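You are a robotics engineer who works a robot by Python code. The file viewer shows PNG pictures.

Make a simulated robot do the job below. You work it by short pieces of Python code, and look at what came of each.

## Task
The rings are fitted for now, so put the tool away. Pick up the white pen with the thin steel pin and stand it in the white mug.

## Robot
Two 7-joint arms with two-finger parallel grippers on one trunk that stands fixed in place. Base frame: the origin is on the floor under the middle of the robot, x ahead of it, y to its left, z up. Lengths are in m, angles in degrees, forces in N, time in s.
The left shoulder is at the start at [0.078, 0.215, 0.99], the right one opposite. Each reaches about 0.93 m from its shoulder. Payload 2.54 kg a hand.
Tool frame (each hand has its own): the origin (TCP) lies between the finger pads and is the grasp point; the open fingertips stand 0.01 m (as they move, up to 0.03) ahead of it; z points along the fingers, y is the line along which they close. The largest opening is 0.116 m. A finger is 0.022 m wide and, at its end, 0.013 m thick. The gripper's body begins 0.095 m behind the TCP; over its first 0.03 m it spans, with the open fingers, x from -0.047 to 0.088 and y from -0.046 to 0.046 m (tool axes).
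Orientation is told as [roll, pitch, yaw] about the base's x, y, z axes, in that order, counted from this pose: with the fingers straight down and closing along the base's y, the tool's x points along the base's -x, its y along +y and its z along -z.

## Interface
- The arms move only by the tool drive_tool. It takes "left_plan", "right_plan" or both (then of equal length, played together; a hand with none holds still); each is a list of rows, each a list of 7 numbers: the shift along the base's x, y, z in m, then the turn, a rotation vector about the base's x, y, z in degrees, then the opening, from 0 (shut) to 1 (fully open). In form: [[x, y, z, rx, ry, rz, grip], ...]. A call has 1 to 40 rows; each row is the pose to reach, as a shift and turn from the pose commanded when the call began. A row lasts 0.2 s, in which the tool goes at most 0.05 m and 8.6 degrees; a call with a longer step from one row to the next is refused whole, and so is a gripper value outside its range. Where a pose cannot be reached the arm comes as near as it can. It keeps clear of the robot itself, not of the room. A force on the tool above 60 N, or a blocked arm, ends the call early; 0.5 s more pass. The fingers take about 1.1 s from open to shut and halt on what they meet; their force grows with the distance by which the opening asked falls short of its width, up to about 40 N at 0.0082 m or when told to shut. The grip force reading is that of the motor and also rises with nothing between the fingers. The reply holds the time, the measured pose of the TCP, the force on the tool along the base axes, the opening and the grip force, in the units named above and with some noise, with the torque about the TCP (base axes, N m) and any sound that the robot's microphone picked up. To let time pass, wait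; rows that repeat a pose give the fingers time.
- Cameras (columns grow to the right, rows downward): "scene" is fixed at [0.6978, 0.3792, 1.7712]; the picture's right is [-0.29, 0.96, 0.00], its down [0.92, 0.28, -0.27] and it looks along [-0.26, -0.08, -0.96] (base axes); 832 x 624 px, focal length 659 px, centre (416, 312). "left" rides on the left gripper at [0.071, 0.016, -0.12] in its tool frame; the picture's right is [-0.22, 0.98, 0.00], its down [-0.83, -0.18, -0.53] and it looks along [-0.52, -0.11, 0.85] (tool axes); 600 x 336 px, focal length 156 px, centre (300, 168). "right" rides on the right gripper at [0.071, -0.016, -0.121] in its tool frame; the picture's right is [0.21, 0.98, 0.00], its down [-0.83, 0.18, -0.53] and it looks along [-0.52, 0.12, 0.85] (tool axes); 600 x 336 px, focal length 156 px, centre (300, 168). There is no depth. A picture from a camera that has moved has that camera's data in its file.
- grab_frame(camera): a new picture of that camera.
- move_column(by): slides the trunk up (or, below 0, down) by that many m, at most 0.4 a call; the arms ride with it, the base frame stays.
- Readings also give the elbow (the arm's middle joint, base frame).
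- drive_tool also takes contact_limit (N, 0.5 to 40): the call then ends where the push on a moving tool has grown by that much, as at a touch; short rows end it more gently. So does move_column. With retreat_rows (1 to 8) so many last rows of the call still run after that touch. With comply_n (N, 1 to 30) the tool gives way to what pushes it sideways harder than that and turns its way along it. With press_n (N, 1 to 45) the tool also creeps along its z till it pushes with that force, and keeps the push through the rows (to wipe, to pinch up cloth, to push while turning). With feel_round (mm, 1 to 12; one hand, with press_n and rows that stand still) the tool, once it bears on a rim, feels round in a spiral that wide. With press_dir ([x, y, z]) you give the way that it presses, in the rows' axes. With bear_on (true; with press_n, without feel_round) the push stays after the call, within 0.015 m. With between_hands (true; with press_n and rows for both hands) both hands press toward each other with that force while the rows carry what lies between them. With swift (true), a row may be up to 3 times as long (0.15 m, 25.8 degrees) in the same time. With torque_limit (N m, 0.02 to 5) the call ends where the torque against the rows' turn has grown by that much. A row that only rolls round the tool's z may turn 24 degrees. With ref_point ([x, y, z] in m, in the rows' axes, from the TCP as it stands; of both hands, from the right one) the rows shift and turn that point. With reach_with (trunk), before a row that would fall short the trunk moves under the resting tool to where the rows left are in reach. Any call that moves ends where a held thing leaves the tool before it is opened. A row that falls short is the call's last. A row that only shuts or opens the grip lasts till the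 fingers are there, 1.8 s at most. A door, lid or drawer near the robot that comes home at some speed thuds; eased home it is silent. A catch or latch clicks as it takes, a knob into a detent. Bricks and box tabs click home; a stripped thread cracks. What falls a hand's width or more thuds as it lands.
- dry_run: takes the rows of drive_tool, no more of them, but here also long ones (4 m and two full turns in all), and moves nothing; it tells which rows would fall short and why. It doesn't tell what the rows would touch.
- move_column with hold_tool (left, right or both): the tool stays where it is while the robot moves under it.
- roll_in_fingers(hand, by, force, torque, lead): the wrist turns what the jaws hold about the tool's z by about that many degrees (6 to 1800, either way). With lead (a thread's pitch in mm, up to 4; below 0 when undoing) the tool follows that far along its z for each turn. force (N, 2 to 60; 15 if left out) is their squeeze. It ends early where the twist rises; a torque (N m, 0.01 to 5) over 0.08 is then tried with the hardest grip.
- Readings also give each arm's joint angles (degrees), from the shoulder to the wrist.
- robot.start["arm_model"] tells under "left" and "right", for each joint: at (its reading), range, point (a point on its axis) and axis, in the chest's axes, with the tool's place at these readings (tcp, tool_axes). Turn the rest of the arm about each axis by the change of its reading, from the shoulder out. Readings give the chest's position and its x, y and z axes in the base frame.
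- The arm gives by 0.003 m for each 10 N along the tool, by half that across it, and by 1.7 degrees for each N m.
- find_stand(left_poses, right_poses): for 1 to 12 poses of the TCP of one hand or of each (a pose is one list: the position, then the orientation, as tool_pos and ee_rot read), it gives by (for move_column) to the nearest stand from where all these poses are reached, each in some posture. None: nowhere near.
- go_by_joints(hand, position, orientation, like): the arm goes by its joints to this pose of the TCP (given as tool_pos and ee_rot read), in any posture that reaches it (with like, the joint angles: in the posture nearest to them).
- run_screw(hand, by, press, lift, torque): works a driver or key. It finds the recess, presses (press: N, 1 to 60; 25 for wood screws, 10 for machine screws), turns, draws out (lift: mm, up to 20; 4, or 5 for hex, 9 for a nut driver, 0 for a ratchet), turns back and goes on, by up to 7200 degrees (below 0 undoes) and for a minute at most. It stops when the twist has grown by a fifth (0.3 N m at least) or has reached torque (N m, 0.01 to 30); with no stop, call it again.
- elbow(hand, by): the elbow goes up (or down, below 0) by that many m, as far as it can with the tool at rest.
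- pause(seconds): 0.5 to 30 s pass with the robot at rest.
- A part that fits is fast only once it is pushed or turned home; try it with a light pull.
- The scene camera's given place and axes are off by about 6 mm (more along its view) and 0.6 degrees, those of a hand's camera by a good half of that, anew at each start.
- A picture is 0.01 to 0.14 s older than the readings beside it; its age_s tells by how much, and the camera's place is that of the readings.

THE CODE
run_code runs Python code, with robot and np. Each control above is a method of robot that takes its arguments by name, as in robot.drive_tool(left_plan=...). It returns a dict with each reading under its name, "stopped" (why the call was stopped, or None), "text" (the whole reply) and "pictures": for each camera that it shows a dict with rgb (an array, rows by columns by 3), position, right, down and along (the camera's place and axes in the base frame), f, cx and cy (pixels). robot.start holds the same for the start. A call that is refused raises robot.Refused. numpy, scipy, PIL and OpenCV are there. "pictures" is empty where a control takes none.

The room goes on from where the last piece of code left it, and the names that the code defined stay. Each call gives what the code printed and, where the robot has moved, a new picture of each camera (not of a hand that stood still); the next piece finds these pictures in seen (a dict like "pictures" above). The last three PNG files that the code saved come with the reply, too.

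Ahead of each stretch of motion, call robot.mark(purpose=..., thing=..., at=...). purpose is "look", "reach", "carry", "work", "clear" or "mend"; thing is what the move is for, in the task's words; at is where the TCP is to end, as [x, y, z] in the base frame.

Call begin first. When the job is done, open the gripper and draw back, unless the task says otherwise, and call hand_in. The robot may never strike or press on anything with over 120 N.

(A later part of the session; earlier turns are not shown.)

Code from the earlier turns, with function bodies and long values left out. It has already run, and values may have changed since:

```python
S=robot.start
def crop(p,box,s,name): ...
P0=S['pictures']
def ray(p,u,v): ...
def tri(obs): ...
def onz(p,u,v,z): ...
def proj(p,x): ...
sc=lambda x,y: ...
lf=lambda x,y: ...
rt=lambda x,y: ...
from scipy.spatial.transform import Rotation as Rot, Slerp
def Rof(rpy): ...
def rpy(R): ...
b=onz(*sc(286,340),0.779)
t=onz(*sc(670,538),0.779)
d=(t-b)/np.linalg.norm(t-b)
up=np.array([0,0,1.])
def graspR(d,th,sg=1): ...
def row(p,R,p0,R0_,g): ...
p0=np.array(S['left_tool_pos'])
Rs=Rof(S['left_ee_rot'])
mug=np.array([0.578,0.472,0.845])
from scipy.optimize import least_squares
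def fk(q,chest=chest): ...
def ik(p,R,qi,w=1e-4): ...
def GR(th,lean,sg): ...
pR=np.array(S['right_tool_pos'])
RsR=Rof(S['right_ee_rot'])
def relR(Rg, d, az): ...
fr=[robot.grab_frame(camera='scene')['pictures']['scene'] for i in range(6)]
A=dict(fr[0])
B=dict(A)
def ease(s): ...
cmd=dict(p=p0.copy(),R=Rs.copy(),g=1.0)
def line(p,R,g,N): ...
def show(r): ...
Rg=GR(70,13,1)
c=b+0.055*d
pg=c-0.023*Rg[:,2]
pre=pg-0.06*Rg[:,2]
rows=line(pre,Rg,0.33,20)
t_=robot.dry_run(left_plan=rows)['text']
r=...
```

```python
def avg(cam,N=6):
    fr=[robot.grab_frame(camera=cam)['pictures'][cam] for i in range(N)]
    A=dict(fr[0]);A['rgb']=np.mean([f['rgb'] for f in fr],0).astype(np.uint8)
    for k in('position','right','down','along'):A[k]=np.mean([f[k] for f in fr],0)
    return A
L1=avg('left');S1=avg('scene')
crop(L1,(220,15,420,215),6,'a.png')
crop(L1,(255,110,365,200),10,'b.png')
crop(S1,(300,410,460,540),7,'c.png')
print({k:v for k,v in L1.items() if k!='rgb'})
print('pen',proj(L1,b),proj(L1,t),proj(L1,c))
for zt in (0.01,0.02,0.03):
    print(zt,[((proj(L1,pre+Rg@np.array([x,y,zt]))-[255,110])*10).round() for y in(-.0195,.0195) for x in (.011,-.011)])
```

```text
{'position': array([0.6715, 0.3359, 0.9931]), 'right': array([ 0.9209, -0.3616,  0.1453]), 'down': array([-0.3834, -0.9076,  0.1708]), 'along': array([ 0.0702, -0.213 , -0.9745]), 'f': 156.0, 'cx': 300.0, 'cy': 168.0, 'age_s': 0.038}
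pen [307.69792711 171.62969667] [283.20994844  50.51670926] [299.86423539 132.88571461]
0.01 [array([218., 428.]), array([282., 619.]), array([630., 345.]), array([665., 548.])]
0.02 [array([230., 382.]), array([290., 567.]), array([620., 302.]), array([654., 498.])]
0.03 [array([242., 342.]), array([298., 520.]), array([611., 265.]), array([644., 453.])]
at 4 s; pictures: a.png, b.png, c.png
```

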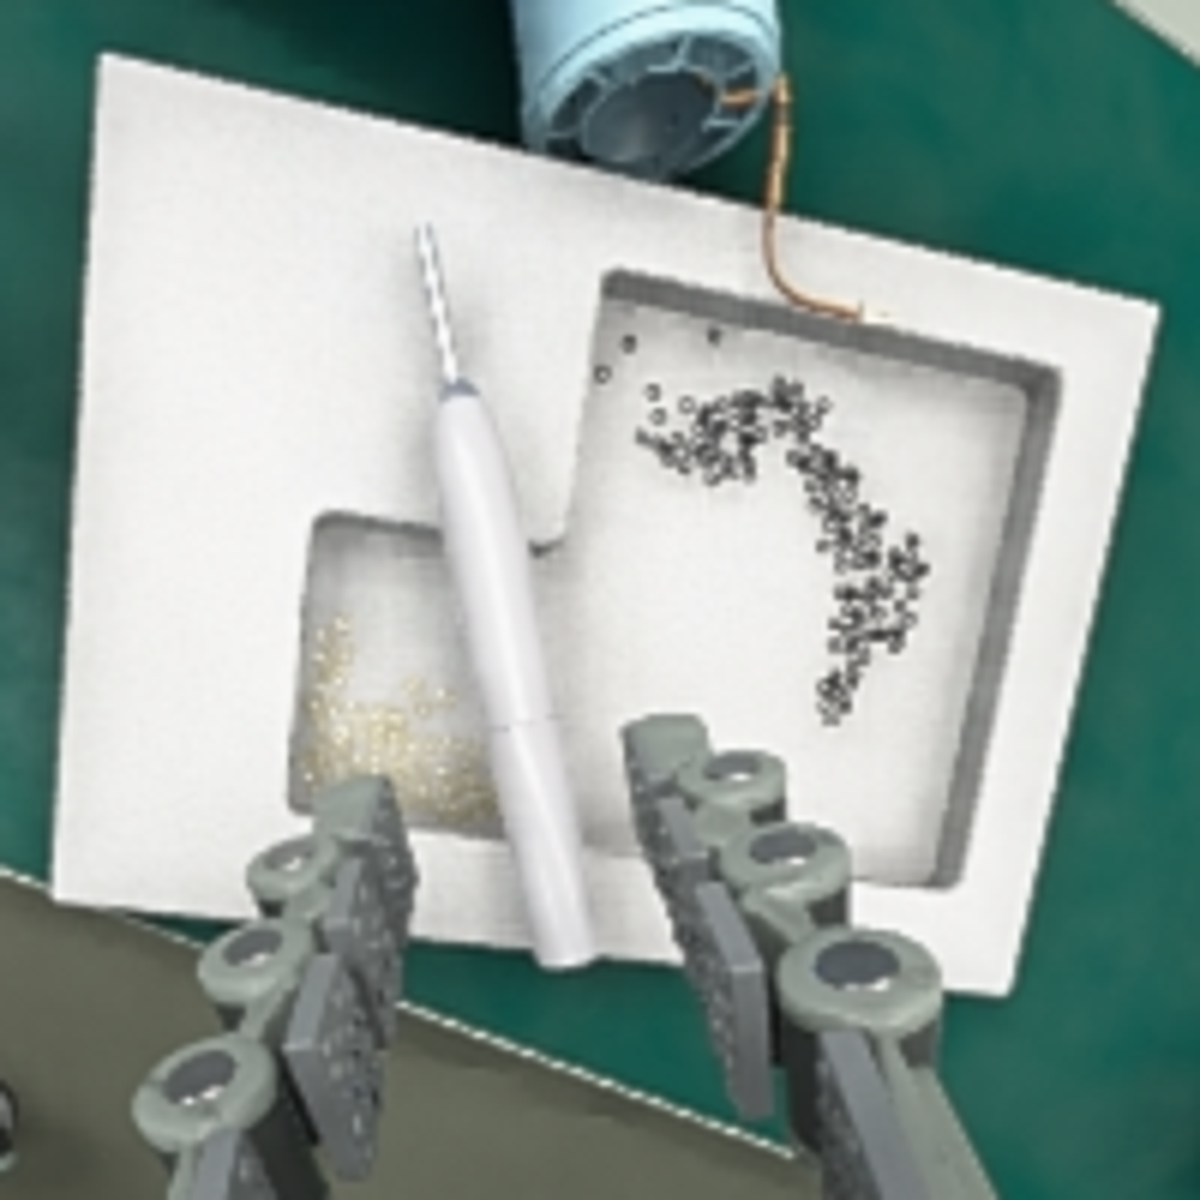

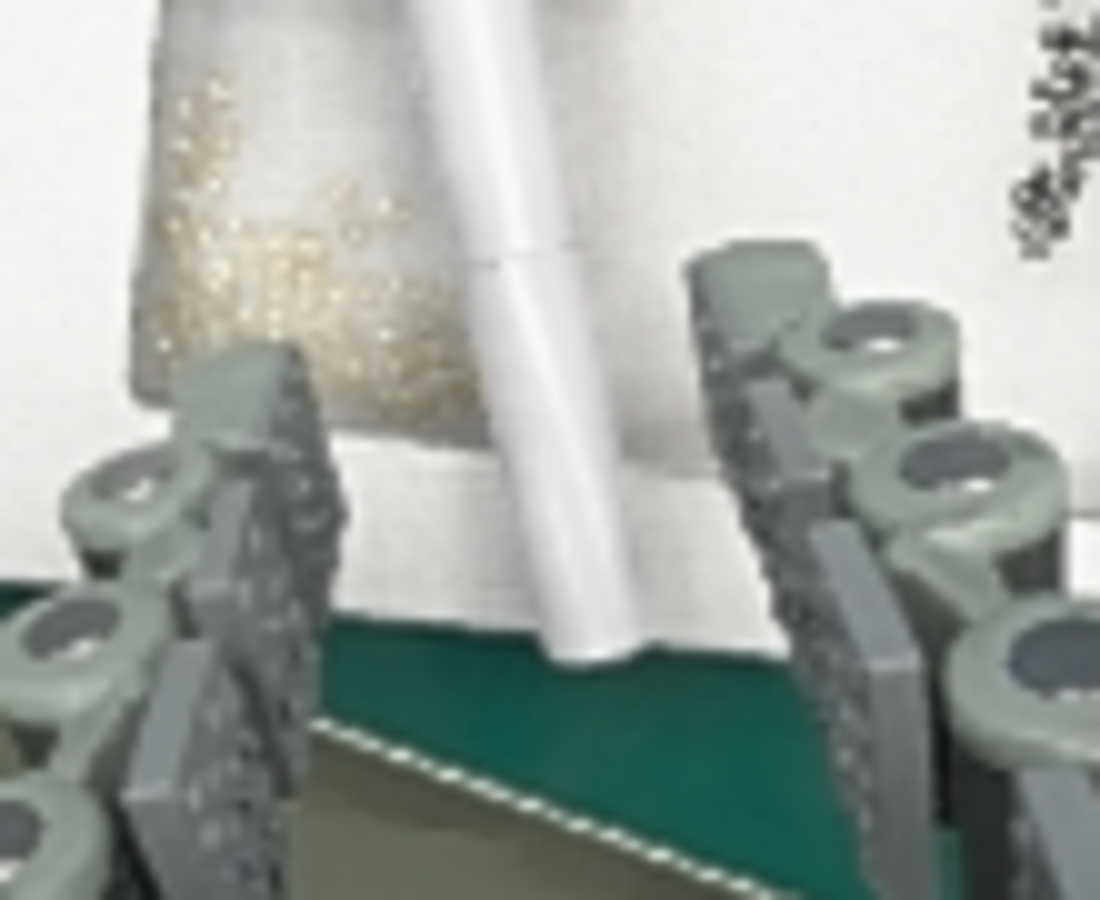

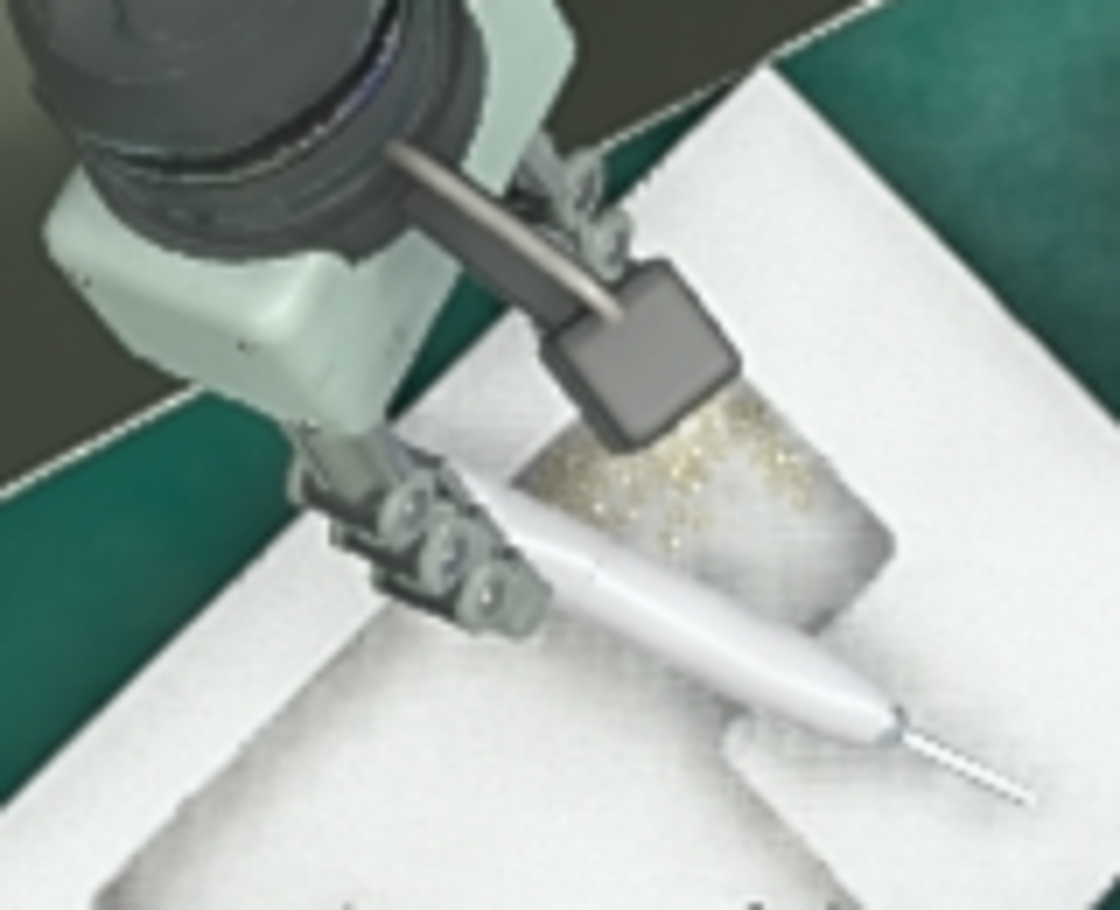

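```python
l1=lambda x,y:(L1,220+x/6,15+y/6)
l1b=lambda x,y:(L1,255+x/10,110+y/10)
s1=lambda x,y:(P0['scene'],300+x/7,410+y/7)
s9=lambda x,y:(P0['scene'],340+x/9,445+y/9)
P0['scene']['id']=0;P0['left']['id']=1;P0['right']['id']=2;L1['id']=1
def corr(p,E):
    e=E[p['id']];C=np.c_[p['right'],p['down'],p['along']];C2=C@Rot.from_rotvec(e[3:]).as_matrix()
    q=dict(p);q['position']=p['position']+C@e[:3];q['right'],q['down'],q['along']=C2.T;return q
obs=dict(
 A=[sc(517,117),lf(220,333),l1(52,900)],
 B=[sc(843,452),lf(638,435),l1(103,52)],
 C=[sc(37,590),lf(135,752),rt(158,465),l1(1008,996)],
 D=[lf(485,822),rt(355,590),l1(1161,305)],
 k1=[sc(594,390),lf(418,483),l1(317,514)],
 k2=[sc(597,630),l1(608,270)],
 k3=[sc(371,866),lf(455,781),l1(1060,370),rt(362,555)],
 k4=[sc(132,600),lf(199,728),l1(955,888)],
 k5=[sc(469,263),lf(262,451),l1(289,808)],
 back=[s9(106,265),lf(170,572),l1(568,960)],
 seam=[s9(398,422),l1(525,725)],
 nose=[s9(797,622),lf(465,556),l1(458,385)],
 tip=[s9(970,716),lf(530,553),rt(578,436),l1(423,224)],
 r1=[sc(558,603),l1(629,343)],r2=[sc(531,684),l1(714,336)],
 mug=[sc(900,166),lf(557,326)],
 notch=[sc(370,195),lf(160,410),rt(378,243)],
 dot=[(P0['scene'],620.5,145),(L1,53,162)],
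)
obs['r1']=[sc(562,630),l1(629,343)];obs['r3']=[sc(558,603),l1(602,374)]
# finger features: symmetric pairs in the tool frame
pairs=[(l1b(293,343),l1b(686,265)),(l1b(345,520),l1b(715,455)),(l1(290,854),l1(731,767)),(l1(250,945),l1(782,845)),(l1(198,1076),l1(856,966))]
pm=np.array(r['left_tool_pos']);Rm=Rof(r['left_ee_rot'])
def BA(obs):
    names=list(obs);X0=np.array([tri(obs[k])[0] for k in names])
    F0=np.array([[.011,.0195,.028],[-.011,.0195,.028],[.012,.033,.005],[.012,.033,-.02],[.012,.033,-.045]])
    def un(v): return v[:18].reshape(3,6),v[18:33].reshape(5,3),dict(zip(names,v[33:].reshape(-1,3)))
    def f(v):
        E,F,X=un(v);res=[]
        res+=list(E[0]/[.006,.006,.01,.01,.01,.01]);res+=list((E[1:]/[.0035,.0035,.0035,.006,.006,.006]).ravel())
        cc={}
        def C(p):
            if id(p) not in cc: cc[id(p)]=corr(p,E)
            return cc[id(p)]
        for k in names:
            for p,u,w in obs[k]: res+=list((proj(C(p),X[k])-[u,w])/0.5)
        for Fi,pr_ in zip(F,pairs):
            for sgn,(p,u,w) in zip((-1,1),pr_): res+=list((proj(C(p),pre+Rg@(Fi*[1,sgn,1]))-[u,w])/0.7)
        res+=[(F[0,0]+F[1,0])/.0005,(F[0,1]-F[1,1])/.0005,(F[0,2]-F[1,2])/.0005,(F[0,0]-.011)/.001,(F[0,1]-.0195)/.001]
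        res+=[(F[i,0]-.012)/.003 for i in(2,3,4)]
        for i,o in zip((2,3,4),(s1(490,597),s1(447,556),s1(402,510))): res+=list((proj(C(o[0]),pre+Rg@F[i])-o[1:])/1.0)
        zs=np.array([X[k][2] for k in('A','B','C','D','k1','k2','k3','k4','k5')]);res+=list((zs-zs.mean())/.0004)
        res+=[(X[k][2]-zs.mean()-.009)/.002 for k in('back','seam','nose','tip')]
        res+=[(X['r1'][2]-X[k][2])/.0003 for k in('r2','r3')]
        return np.array(res)
    s=least_squares(f,np.r_[np.zeros(18),F0.ravel(),X0.ravel()],x_scale=.003,loss='soft_l1')
    print('rms',np.sqrt(np.mean(s.fun**2)),np.abs(s.fun).max());return un(s.x)
E,F,X=BA(obs)
print(E.round(4));print(F.round(4))
for k in X:print(k,X[k].round(4))
```

```text
rms 0.37991958796618003 1.7568909933997576
[[ 0.0027  0.0019 -0.0009  0.0038 -0.0099 -0.0012]
 [-0.0061  0.0029  0.0006  0.0035 -0.0003 -0.0028]
 [-0.0012  0.0012 -0.0004 -0.0037 -0.0022  0.0008]]
[[ 0.0107  0.0199  0.0241]
 [-0.0107  0.02    0.0241]
 [ 0.0117  0.0321 -0.0007]
 [ 0.0112  0.0332 -0.0237]
 [ 0.0103  0.034  -0.0474]]
A [0.5931 0.3296 0.7734]
B [0.6744 0.4785 0.7733]
C [0.8044 0.2141 0.7733]
D [0.8861 0.3633 0.7734]
k1 [0.68   0.3857 0.7733]
k2 [0.7589 0.4109 0.7734]
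k3 [0.8568 0.3576 0.7734]
k4 [0.7978 0.248  0.7733]
k5 [0.6496 0.3288 0.7734]
back [0.6953 0.2734 0.7836]
seam [0.705  0.3268 0.7828]
nose [0.7161 0.397  0.7828]
tip [0.721  0.4272 0.7825]
r1 [0.7635 0.3991 0.7613]
r2 [0.7841 0.3939 0.7613]
mug [0.5784 0.4659 0.8451]
notch [0.6355 0.2841 0.7539]
dot [-0.4479  0.6545  0.0117]
r3 [0.7551 0.3949 0.7613]
at 4 s; pictures: none, as the robot has not moved
```

```python
d=X['tip']-X['back'];d[2]=0;d/=np.linalg.norm(d)
c=X['seam'].copy()
Rg2=GR(70,13,1);pg=c-0.019*Rg2[:,2]
e_=X['k4']-X['k5'];e_/=np.linalg.norm(e_);nin=np.cross(up,e_)
ok=True
for y in(-.029,-.016,.016,.029):
    for x in(-.011,.011):
        w=pg+Rg2@[x,y,.025];print(w.round(4),'inside pocket by',round((w-X['k5'])@nin,4));ok&=((w-X['k5'])@nin>0.003) and w[2]>0.766
rows=line(pg,Rg2,0.275,8)
t_=robot.dry_run(left_plan=rows)['text'];print(t_,ok)
if ok and 'every row' in t_:
    robot.mark(purpose='reach',thing='white pen with the thin steel pin',at=pg.tolist())
    r=robot.drive_tool(left_plan=rows,contact_limit=5);cmd.update(p=pg.copy(),R=Rg2.copy(),g=0.275);show(r);print(pg,rpy(Rg2))
    L2=avg('left');L2['id']=1;crop(L2,(230,20,380,210),6,'a.png')
    print([((proj(corr(L2,E),X[k])-[230,20])*6).round() for k in('back','seam','nose','tip')])
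```

```text
[0.6778 0.3229 0.7671] inside pocket by 0.0083
[0.6795 0.3436 0.7745] inside pocket by 0.0273
[0.6903 0.3208 0.7701] inside pocket by 0.0125
[0.692  0.3415 0.7774] inside pocket by 0.0315
[0.7211 0.3157 0.7773] inside pocket by 0.0227
[0.7228 0.3364 0.7846] inside pocket by 0.0417
[0.7335 0.3136 0.7802] inside pocket by 0.0268
[0.7353 0.3343 0.7875] inside pocket by 0.0458
every row is in reach True
{'stopped': None, 'time': 7.3, 'left_tool_pos': [0.7011, 0.3218, 0.7977], 'left_ee_rot': [13.6, 19.7, -94.9], 'left_ft_force': [0.0, -0.3, 0.7], 'left_torque': [-0.01, 0.02, -0.01], 'left_width': 0.033, 'left_grip_force': 0.0, 'left_joint angles': [-61.6, 147.2, 44.7, 77.3, 95.9, -67.0, -58.6], 'left_elbow': [0.3505, 0.3927, 1.1204], "left joints allow a turn about the tool's z of": [110.0, -230.0], 'trunk travel left (down, up)': [-0.226, 0.063], 'chest position': [0.0482, 0.0007, 0.9902], 'chest axes': [[1.0, 0.0, 0.0], [0.0, 1.0, 0.0], [0.0, 0.0, 1.0]]}
[0.69992445 0.32103857 0.80022954] [ 13.80330904  19.46641101 -94.80000498]
[array([ 507., 1113.]), array([450., 808.]), array([354., 343.]), array([308., 115.])]
at 7 s; pictures: scene, left, a.png
```

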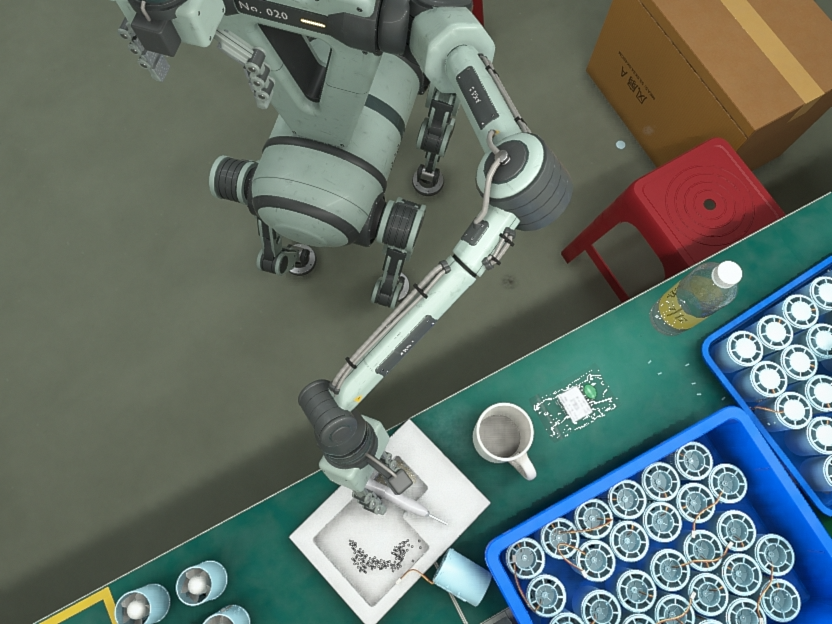

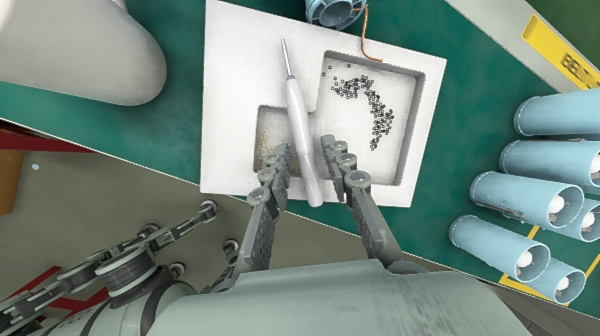

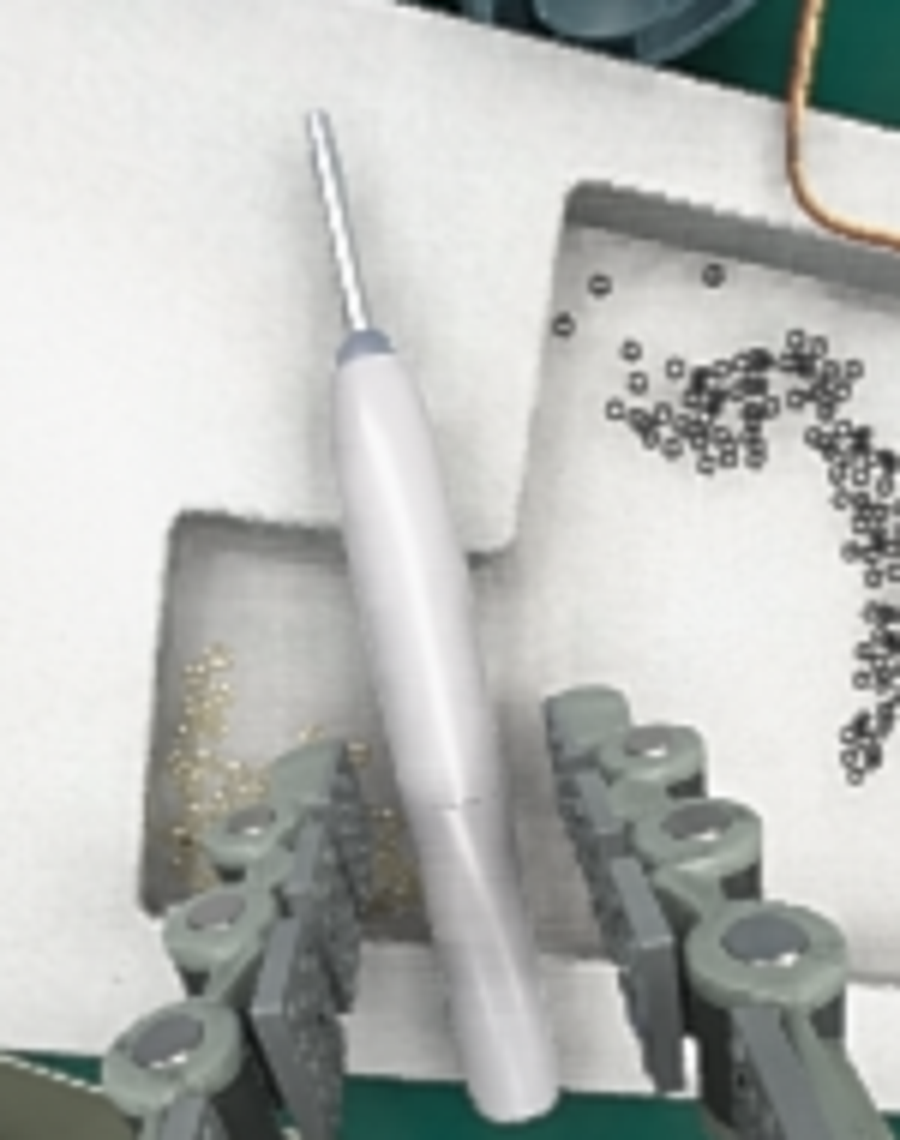

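```python
robot.mark(purpose='reach',thing='white pen with the thin steel pin',at=pg.tolist())
r=robot.drive_tool(left_plan=[[0,0,0,0,0,0,0.105]]);cmd['g']=0.105;show(r)
L3=avg('left');L3['id']=1;crop(L3,(230,20,380,210),6,'a.png')
crop(S1,(465,395,545,485),10,'b.png');crop(L1,(0,0,220,120),5,'c.png')
```

```text
{'stopped': None, 'time': 8.8, 'left_tool_pos': [0.702, 0.3226, 0.7992], 'left_ee_rot': [13.9, 19.5, -94.9], 'left_ft_force': [0.5, 0.3, 0.9], 'left_mean force': [0.11, 0.03, -0.04], 'left_torque': [0.01, 0.03, -0.03], 'left_width': 0.0176, 'left_grip_force': 19.2, 'left_joint angles': [-61.5, 147.0, 44.8, 77.4, 96.1, -67.0, -58.7], 'left_elbow': [0.3484, 0.392, 1.121], "left joints allow a turn about the tool's z of": [110.0, -230.0], 'trunk travel left (down, up)': [-0.226, 0.063], 'chest position': [0.0482, 0.0007, 0.9902], 'chest axes': [[1.0, 0.0, 0.0], [0.0, 1.0, 0.0], [0.0, 0.0, 1.0]]}
at 9 s; pictures: scene, left, a.png, b.png, c.png
```

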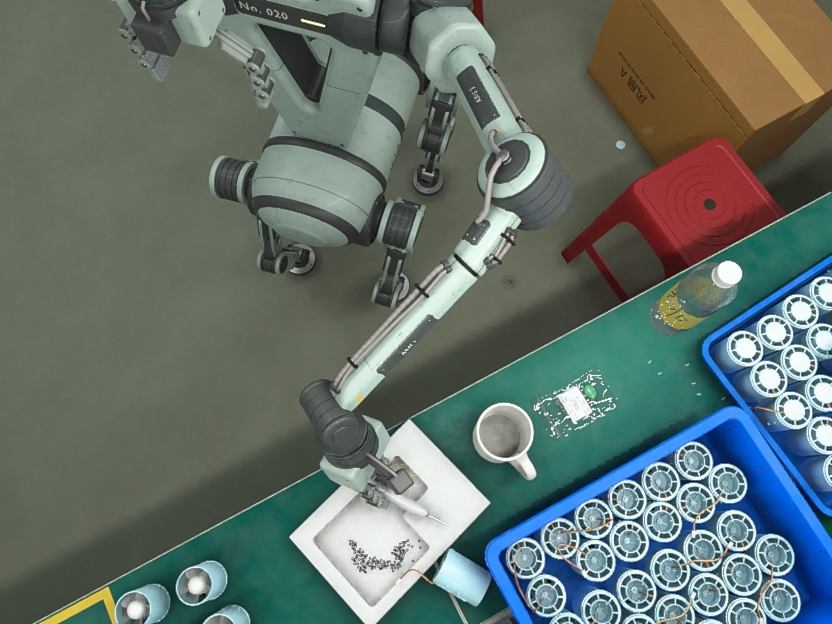

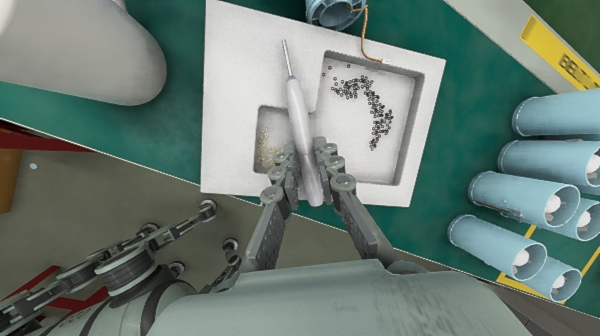

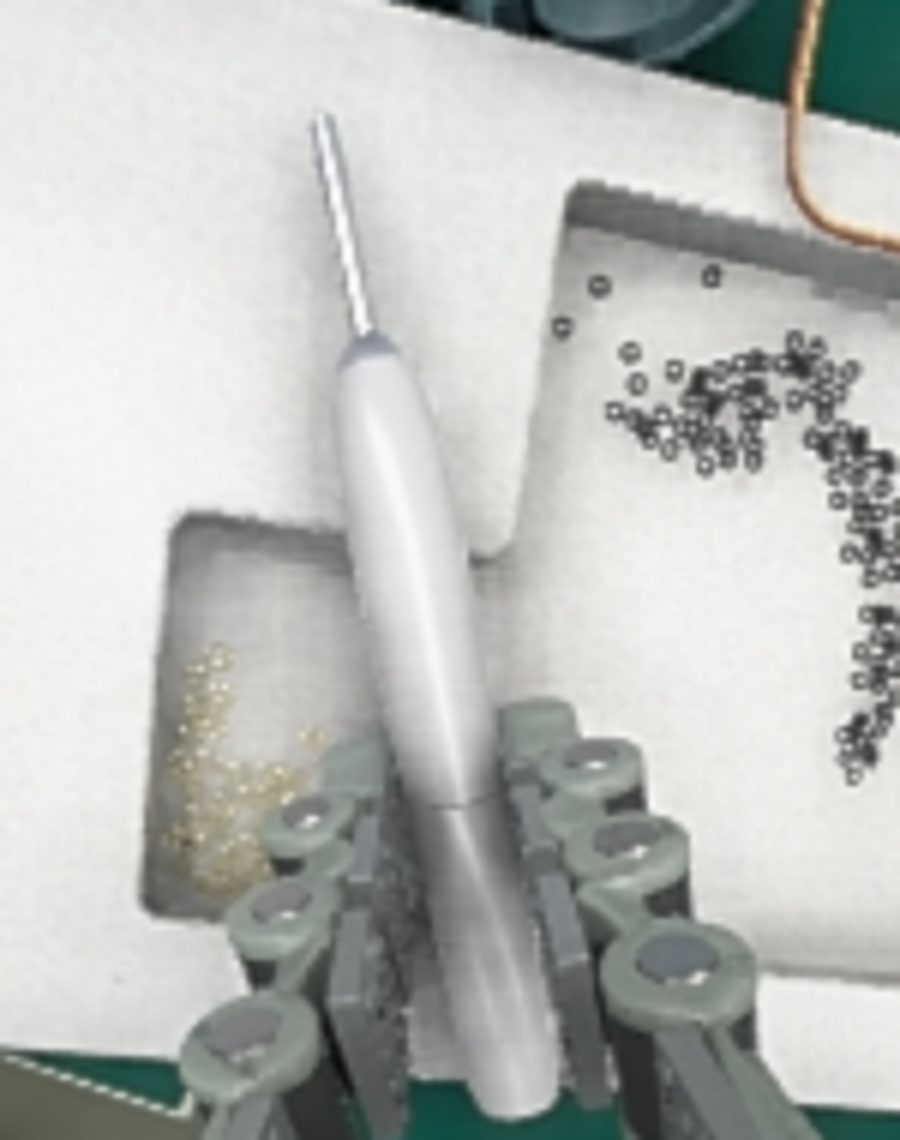

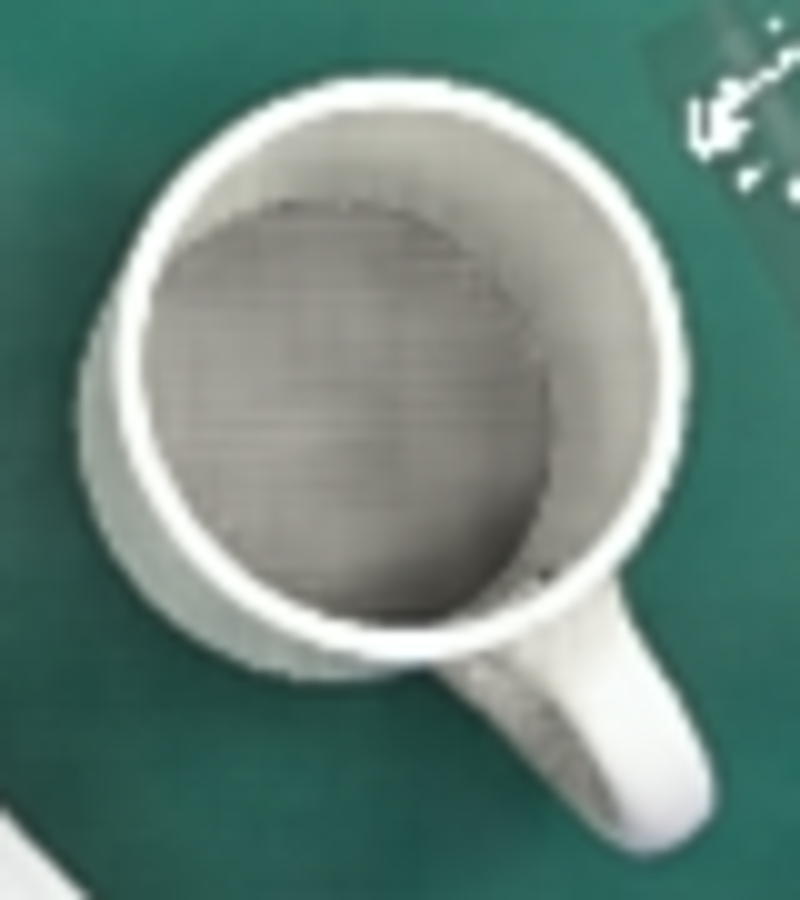

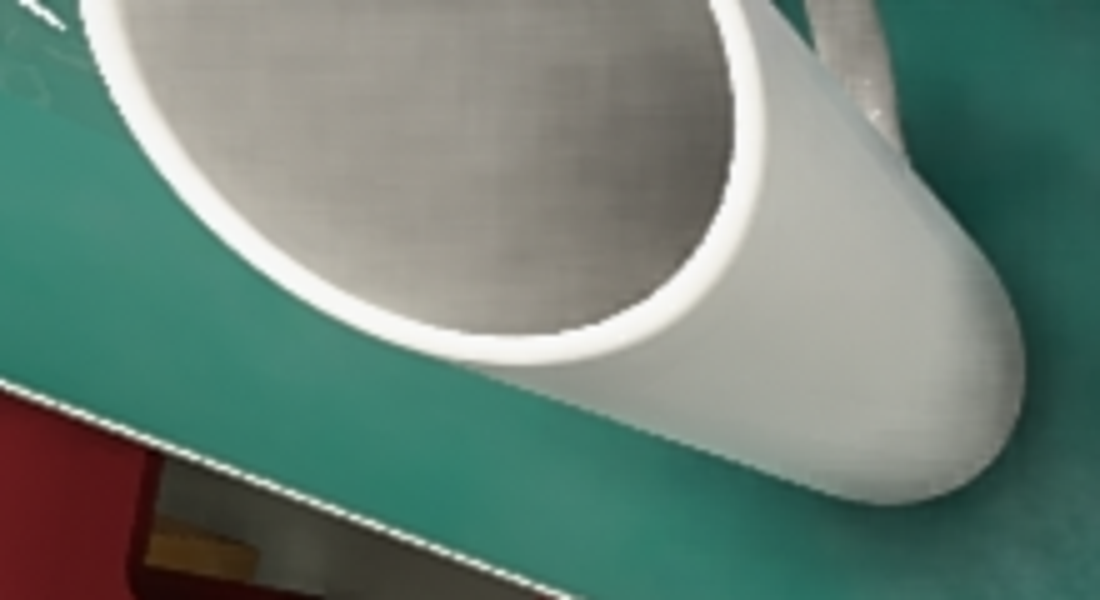

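```python
sm=lambda x,y:(P0['scene'],465+x/10,395+y/10)
lm=lambda x,y:(L1,x/5,y/5)
inner=[sm(400,108),sm(660,370),sm(400,630),sm(143,365),sm(585,186),sm(218,183),sm(218,552),sm(582,555),lm(735,130),lm(715,15),lm(680,270),lm(530,335),lm(350,285),lm(200,155),lm(122,20),lf(557,232),lf(452,326),lf(660,326),lf(557,420)]
floor=[sm(320,200),sm(552,420),sm(480,265),sm(190,238),sm(500,575)]
def f(v): return [np.linalg.norm(np.array((lambda o,dd:o+dd*(v[2]-o[2])/dd[2])(*ray(corr(p,E),u,w)))[:2]-v[:2])-v[3] for p,u,w in inner]
s=least_squares(f,[.578,.466,.845,.036]);mug=s.x[:3];print('rim',s.x,np.abs(s.fun).max())
def f2(v): return [np.linalg.norm((lambda o,dd:o+dd*(v[0]-o[2])/dd[2])(*ray(corr(p,E),u,w))[:2]-mug[:2])-v[1] for p,u,w in floor]
s=least_squares(f2,[.76,.033]);print('floor',s.x,np.abs(s.fun).max())
pm=np.array([0.7015,0.3222,0.7987]);Rm=Rg2
tipT=Rm.T@(X['tip']-pm);backT=Rm.T@(X['back']-pm);print(tipT,backT)
tipT[1]=0;backT[1]=0
def bez(P,s):
    P=np.array(P,float)
    while len(P)>1:P=P[:-1]*(1-s)+P[1:]*s
    return P[0]
def plan(az,lean=10,N=24,verbose=False):
    h=np.array([np.cos(np.radians(az)),np.sin(np.radians(az)),0])
    Rr=Rot.from_rotvec(np.cross(up,h)*np.radians(lean)).as_matrix()@relR(Rg2,d,az)
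    tipA=mug-0.008*h+0.02*up;pA=tipA-Rr@tipT
    sl=Slerp([0,1],Rot.from_matrix([cmd['R'],Rr]));rows=[];q=np.array(r['left_joint angles'])
    for k in range(1,N+1):
        s=ease(k/N);p=bez([cmd['p'],cmd['p']+[-.015,0,.13],pA+[.05,-.05,.02],pA],s);R=sl(ease(np.clip((k-3)/(N-3),0,1))).as_matrix()
        rows.append(row(p,R,cmd['p'],cmd['R'],cmd['g']))
        q,e=ik(p,R,q)
        if verbose and k%2==0:print(k,'tip',(p+R@tipT).round(3),q.round(),fk(q)[2][[3,5]].round(2).tolist())
    return rows,pA,Rr,h,q
for az in (-25,-10,10):
    rows,pA,Rr,h,q=plan(az,N=26,verbose=az==-10)
    print(az,np.linalg.norm(rows[-1][3:6]),q.round(),robot.dry_run(left_plan=rows+[row(pA-0.11*up,Rr,cmd['p'],cmd['R'],.1),row(pA-0.05*up-0.08*Rr[:,2],Rr,cmd['p'],cmd['R'],.1)])['text'])
```

```text
rim [0.57873308 0.46561732 0.84639926 0.03559324] 0.0015896301248185668
floor [0.75541318 0.03423005] 0.0003936025839110721
[ 0.09473531 -0.0017925   0.0517768 ] [-0.05134922 -0.00154543 -0.00253248]
-25 98.92197127151027 [-41.  84.  62. 101. 110. -54. -22.] every row is in reach
2 tip [0.72  0.426 0.791] [-63. 145.  50.  78.  93. -70. -58.] [[0.35, 0.4, 1.11], [0.64, 0.25, 1.02]]
4 tip [0.717 0.427 0.808] [-61. 144.  50.  79.  93. -72. -59.] [[0.34, 0.41, 1.12], [0.63, 0.25, 1.04]]
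6 tip [0.708 0.43  0.828] [-59. 142.  51.  80.  95. -73. -57.] [[0.33, 0.42, 1.13], [0.63, 0.26, 1.07]]
8 tip [0.692 0.437 0.847] [-56. 138.  53.  82.  97. -73. -54.] [[0.31, 0.44, 1.13], [0.61, 0.29, 1.1]]
10 tip [0.672 0.446 0.862] [-52. 132.  54.  84.  99. -72. -48.] [[0.28, 0.47, 1.13], [0.59, 0.32, 1.12]]
12 tip [0.65  0.455 0.873] [-48. 125.  56.  88. 100. -70. -42.] [[0.24, 0.49, 1.12], [0.56, 0.36, 1.15]]
14 tip [0.627 0.462 0.878] [-45. 117.  57.  92. 100. -68. -34.] [[0.21, 0.52, 1.1], [0.52, 0.4, 1.15]]
16 tip [0.608 0.467 0.879] [-42. 108.  58.  96.  99. -65. -26.] [[0.17, 0.54, 1.08], [0.48, 0.44, 1.15]]
18 tip [0.592 0.47  0.877] [-40. 100.  58. 100.  97. -62. -17.] [[0.14, 0.56, 1.04], [0.45, 0.47, 1.14]]
20 tip [0.582 0.47  0.874] [-38.  93.  59. 105.  93. -59.  -8.] [[0.11, 0.56, 1.01], [0.42, 0.49, 1.13]]
22 tip [0.575 0.469 0.87 ] [-38.  87.  60. 108.  90. -56.  -1.] [[0.08, 0.57, 0.98], [0.39, 0.5, 1.11]]
24 tip [0.572 0.468 0.867] [-38.  83.  60. 110.  87. -54.   4.] [[0.07, 0.57, 0.96], [0.38, 0.5, 1.1]]
26 tip [0.571 0.467 0.866] [-38.  82.  60. 111.  86. -53.   6.] [[0.07, 0.56, 0.96], [0.37, 0.5, 1.09]]
-10 107.42375345630397 [-38.  82.  60. 111.  86. -53.   6.] every row is in reach
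10 120.15898659575258 [-36.  86.  56. 120.  60. -62.  42.] every row is in reach
at 9 s; pictures: scene
```

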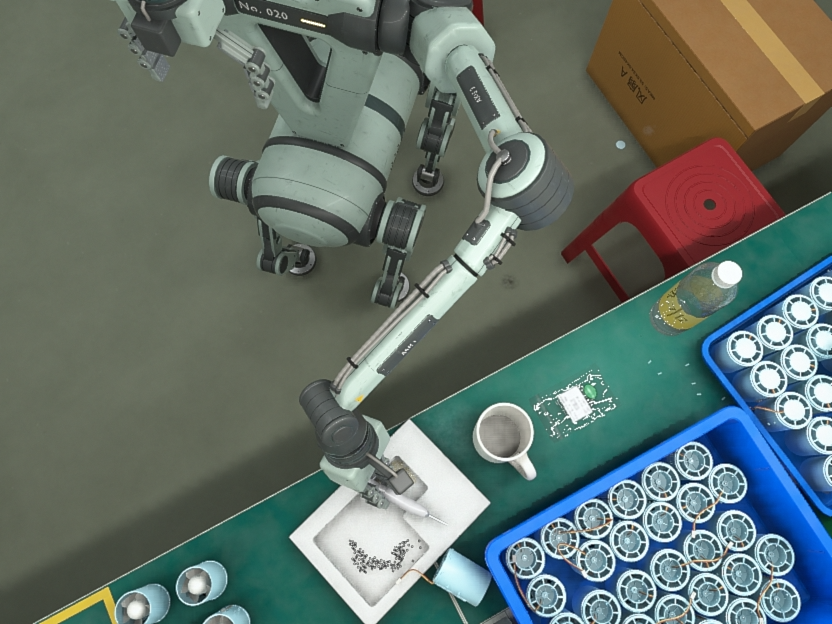

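```python
rows,pA,Rr,h,q=plan(-15,N=24)
t_=robot.dry_run(left_plan=rows)['text'];print(t_)
if 'every row' in t_:
    robot.mark(purpose='carry',thing='white pen with the thin steel pin',at=pA.tolist())
    r=robot.drive_tool(left_plan=rows);cmd.update(p=pA.copy(),R=Rr.copy());show(r);print(pA,rpy(Rr))
    L4=avg('left');L4['id']=1;crop(L4,(220,0,380,210),5,'a.png')
    S4=avg('scene');crop(S4,(440,330,620,490),6,'b.png')
```

```text
every row is in reach
{'stopped': None, 'time': 13.9, 'left_tool_pos': [0.5743, 0.4688, 0.9727], 'left_ee_rot': [0.1, -59.8, -15.6], 'left_ft_force': [0.0, -0.2, 0.5], 'left_torque': [-0.02, 0.02, -0.01], 'left_width': 0.0176, 'left_grip_force': 19.4, 'left_joint angles': [-29.3, 81.3, 52.8, 107.6, 93.4, -54.7, -4.2], 'left_elbow': [0.0692, 0.561, 0.9506], "left joints allow a turn about the tool's z of": [160.0, -170.0], 'trunk travel left (down, up)': [-0.226, 0.063], 'chest position': [0.0482, 0.0007, 0.9906], 'chest axes': [[1.0, 0.0, -0.0001], [0.0, 1.0, 0.0], [0.0001, 0.0, 1.0]]}
[0.57344718 0.46703367 0.97433085] [  0. -60. -15.]
at 14 s; pictures: scene, left, a.png, b.png
```

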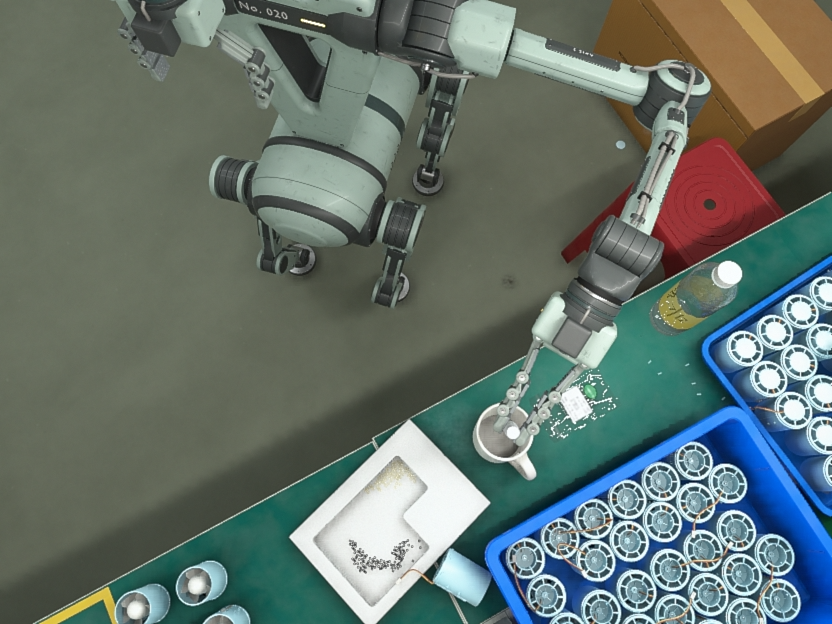

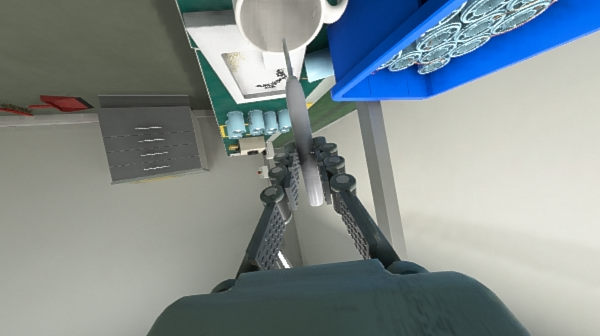

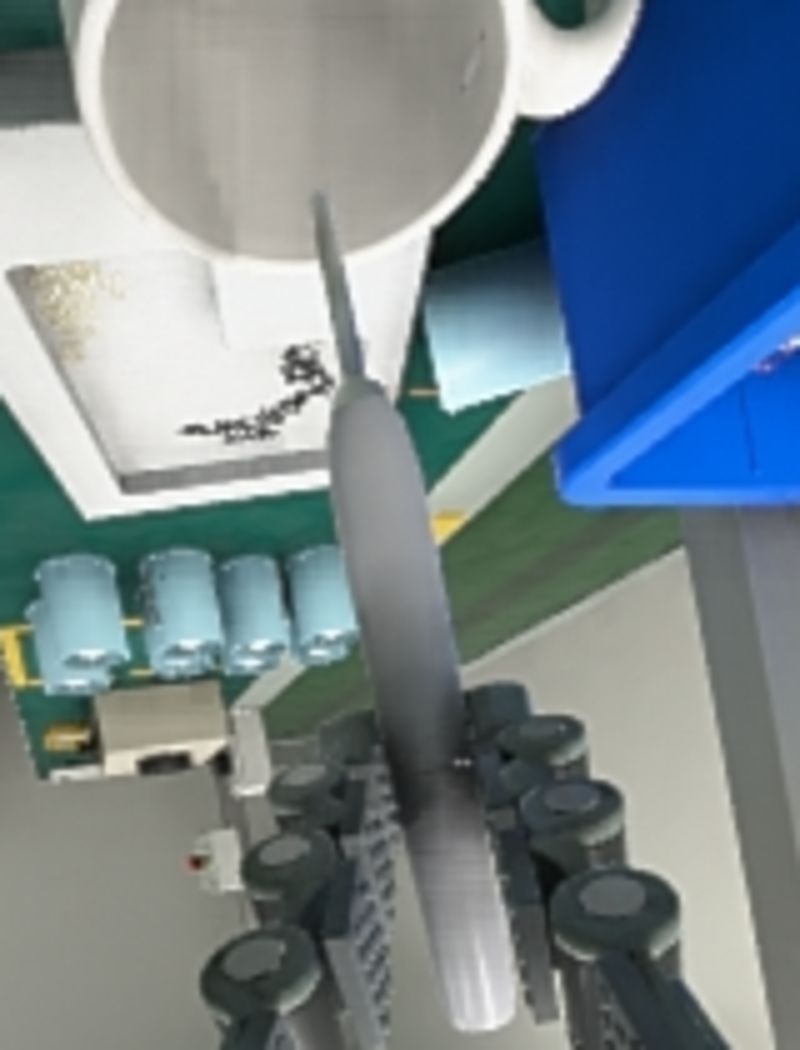

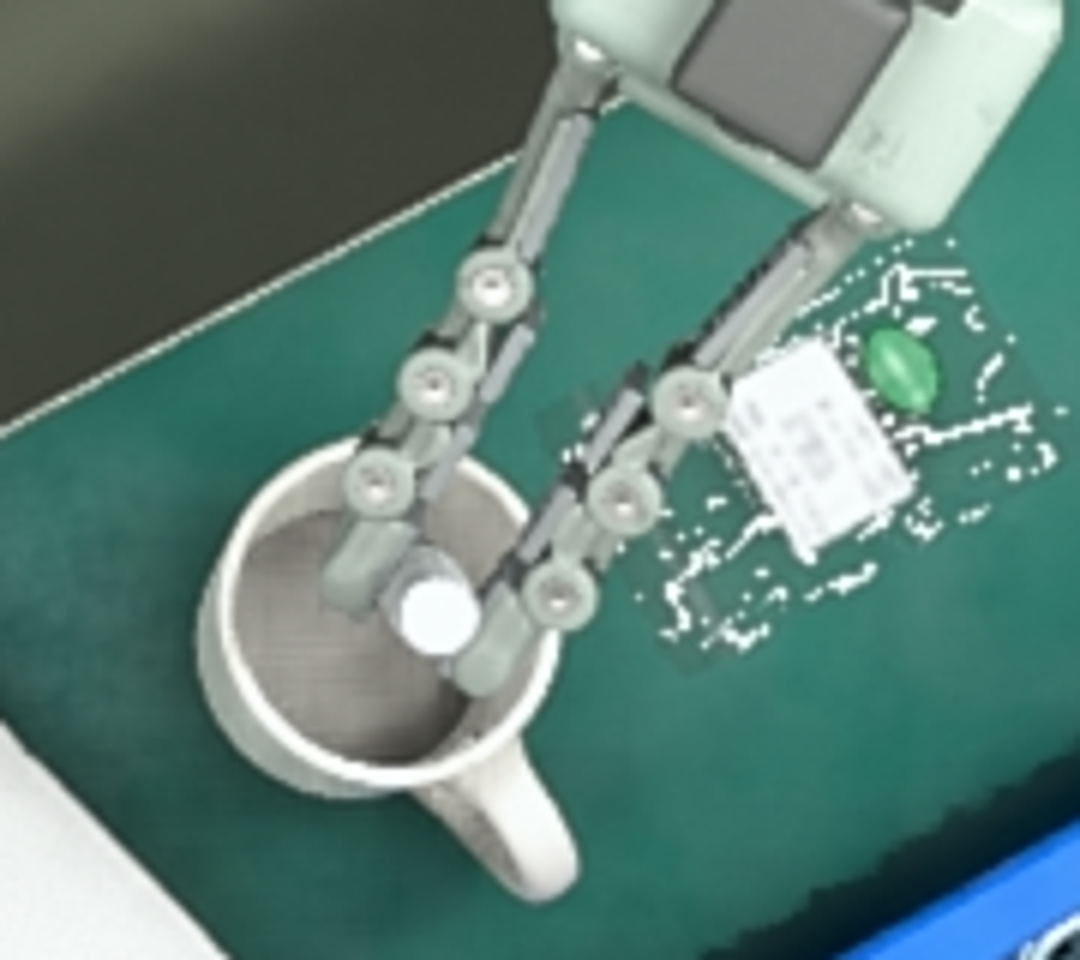

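```python
l4=lambda x,y:(L4,220+x/5,y/5)
inner+= [l4(100,75),l4(506,50),l4(285,258),l4(150,200),l4(440,195)]
s=least_squares(f,[.578,.466,.845,.036]);print('rim',s.x,np.abs(s.fun).max())
if np.linalg.norm(s.x[:3]-mug)<0.003:
    robot.mark(purpose='carry',thing='white pen with the thin steel pin',at=(pA-0.107*up).tolist())
    p1=pA-0.088*up
    r=robot.drive_tool(left_plan=line(p1,Rr,cmd['g'],8));cmd['p']=p1;show(r)
    if r['stopped'] is None:
        r=robot.drive_tool(left_plan=[[0,0,-0.0016*k,0,0,0,cmd['g']] for k in range(1,16)],contact_limit=2);show(r)
    print('tip',np.array(r['left_tool_pos'])+Rof(r['left_ee_rot'])@tipT)
    L5=avg('left');L5['id']=1;crop(L5,(220,0,380,210),5,'a.png')
    S5=avg('scene');crop(S5,(440,330,620,490),6,'b.png')
```

```text
rim [0.57826121 0.46614646 0.84510705 0.03556428] 0.001875491846894485
{'stopped': None, 'time': 15.8, 'left_tool_pos': [0.5754, 0.4674, 0.8871], 'left_ee_rot': [0.2, -59.8, -15.6], 'left_ft_force': [0.8, -0.7, 0.4], 'left_torque': [0.02, 0.0, -0.02], 'left_width': 0.0176, 'left_grip_force': 19.2, 'left_joint angles': [-34.9, 76.2, 46.7, 110.0, 89.3, -44.5, -7.3], 'left_elbow': [0.0487, 0.5574, 0.9263], "left joints allow a turn about the tool's z of": [160.0, -180.0], 'trunk travel left (down, up)': [-0.226, 0.063], 'chest position': [0.0482, 0.0007, 0.9902], 'chest axes': [[1.0, 0.0, 0.0], [0.0, 1.0, -0.0001], [0.0, 0.0001, 1.0]]}
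{'stopped': "stopped in row 15 (left hand): the force on the tool changed by as much as was asked; the commanded pose now lies on the row's line, as far along as the tool got", 'time': 19.3, 'left_tool_pos': [0.5741, 0.4683, 0.866], 'left_ee_rot': [0.1, -59.8, -15.6], 'left_ft_force': [0.7, 1.1, 0.8], 'left_torque': [0.0, -0.01, 0.01], 'left_width': 0.0176, 'left_grip_force': 19.7, 'left_joint angles': [-35.4, 75.1, 44.4, 110.1, 88.5, -42.2, -8.5], 'left_elbow': [0.0438, 0.5563, 0.921], "left joints allow a turn about the tool's z of": [160.0, -180.0], 'trunk travel left (down, up)': [-0.226, 0.063], 'chest position': [0.0482, 0.0007, 0.9902], 'chest axes': [[1.0, 0.0, 0.0], [0.0, 1.0, 0.0], [0.0, 0.0, 1.0]], 'stopped in row 15 (left hand)': "the force on the tool changed by as much as was asked; the commanded pose now lies on the row's line, as far along as the tool got"}
tip [0.57132686 0.4691681  0.75807794]
at 19 s; pictures: scene, left, a.png, b.png
```

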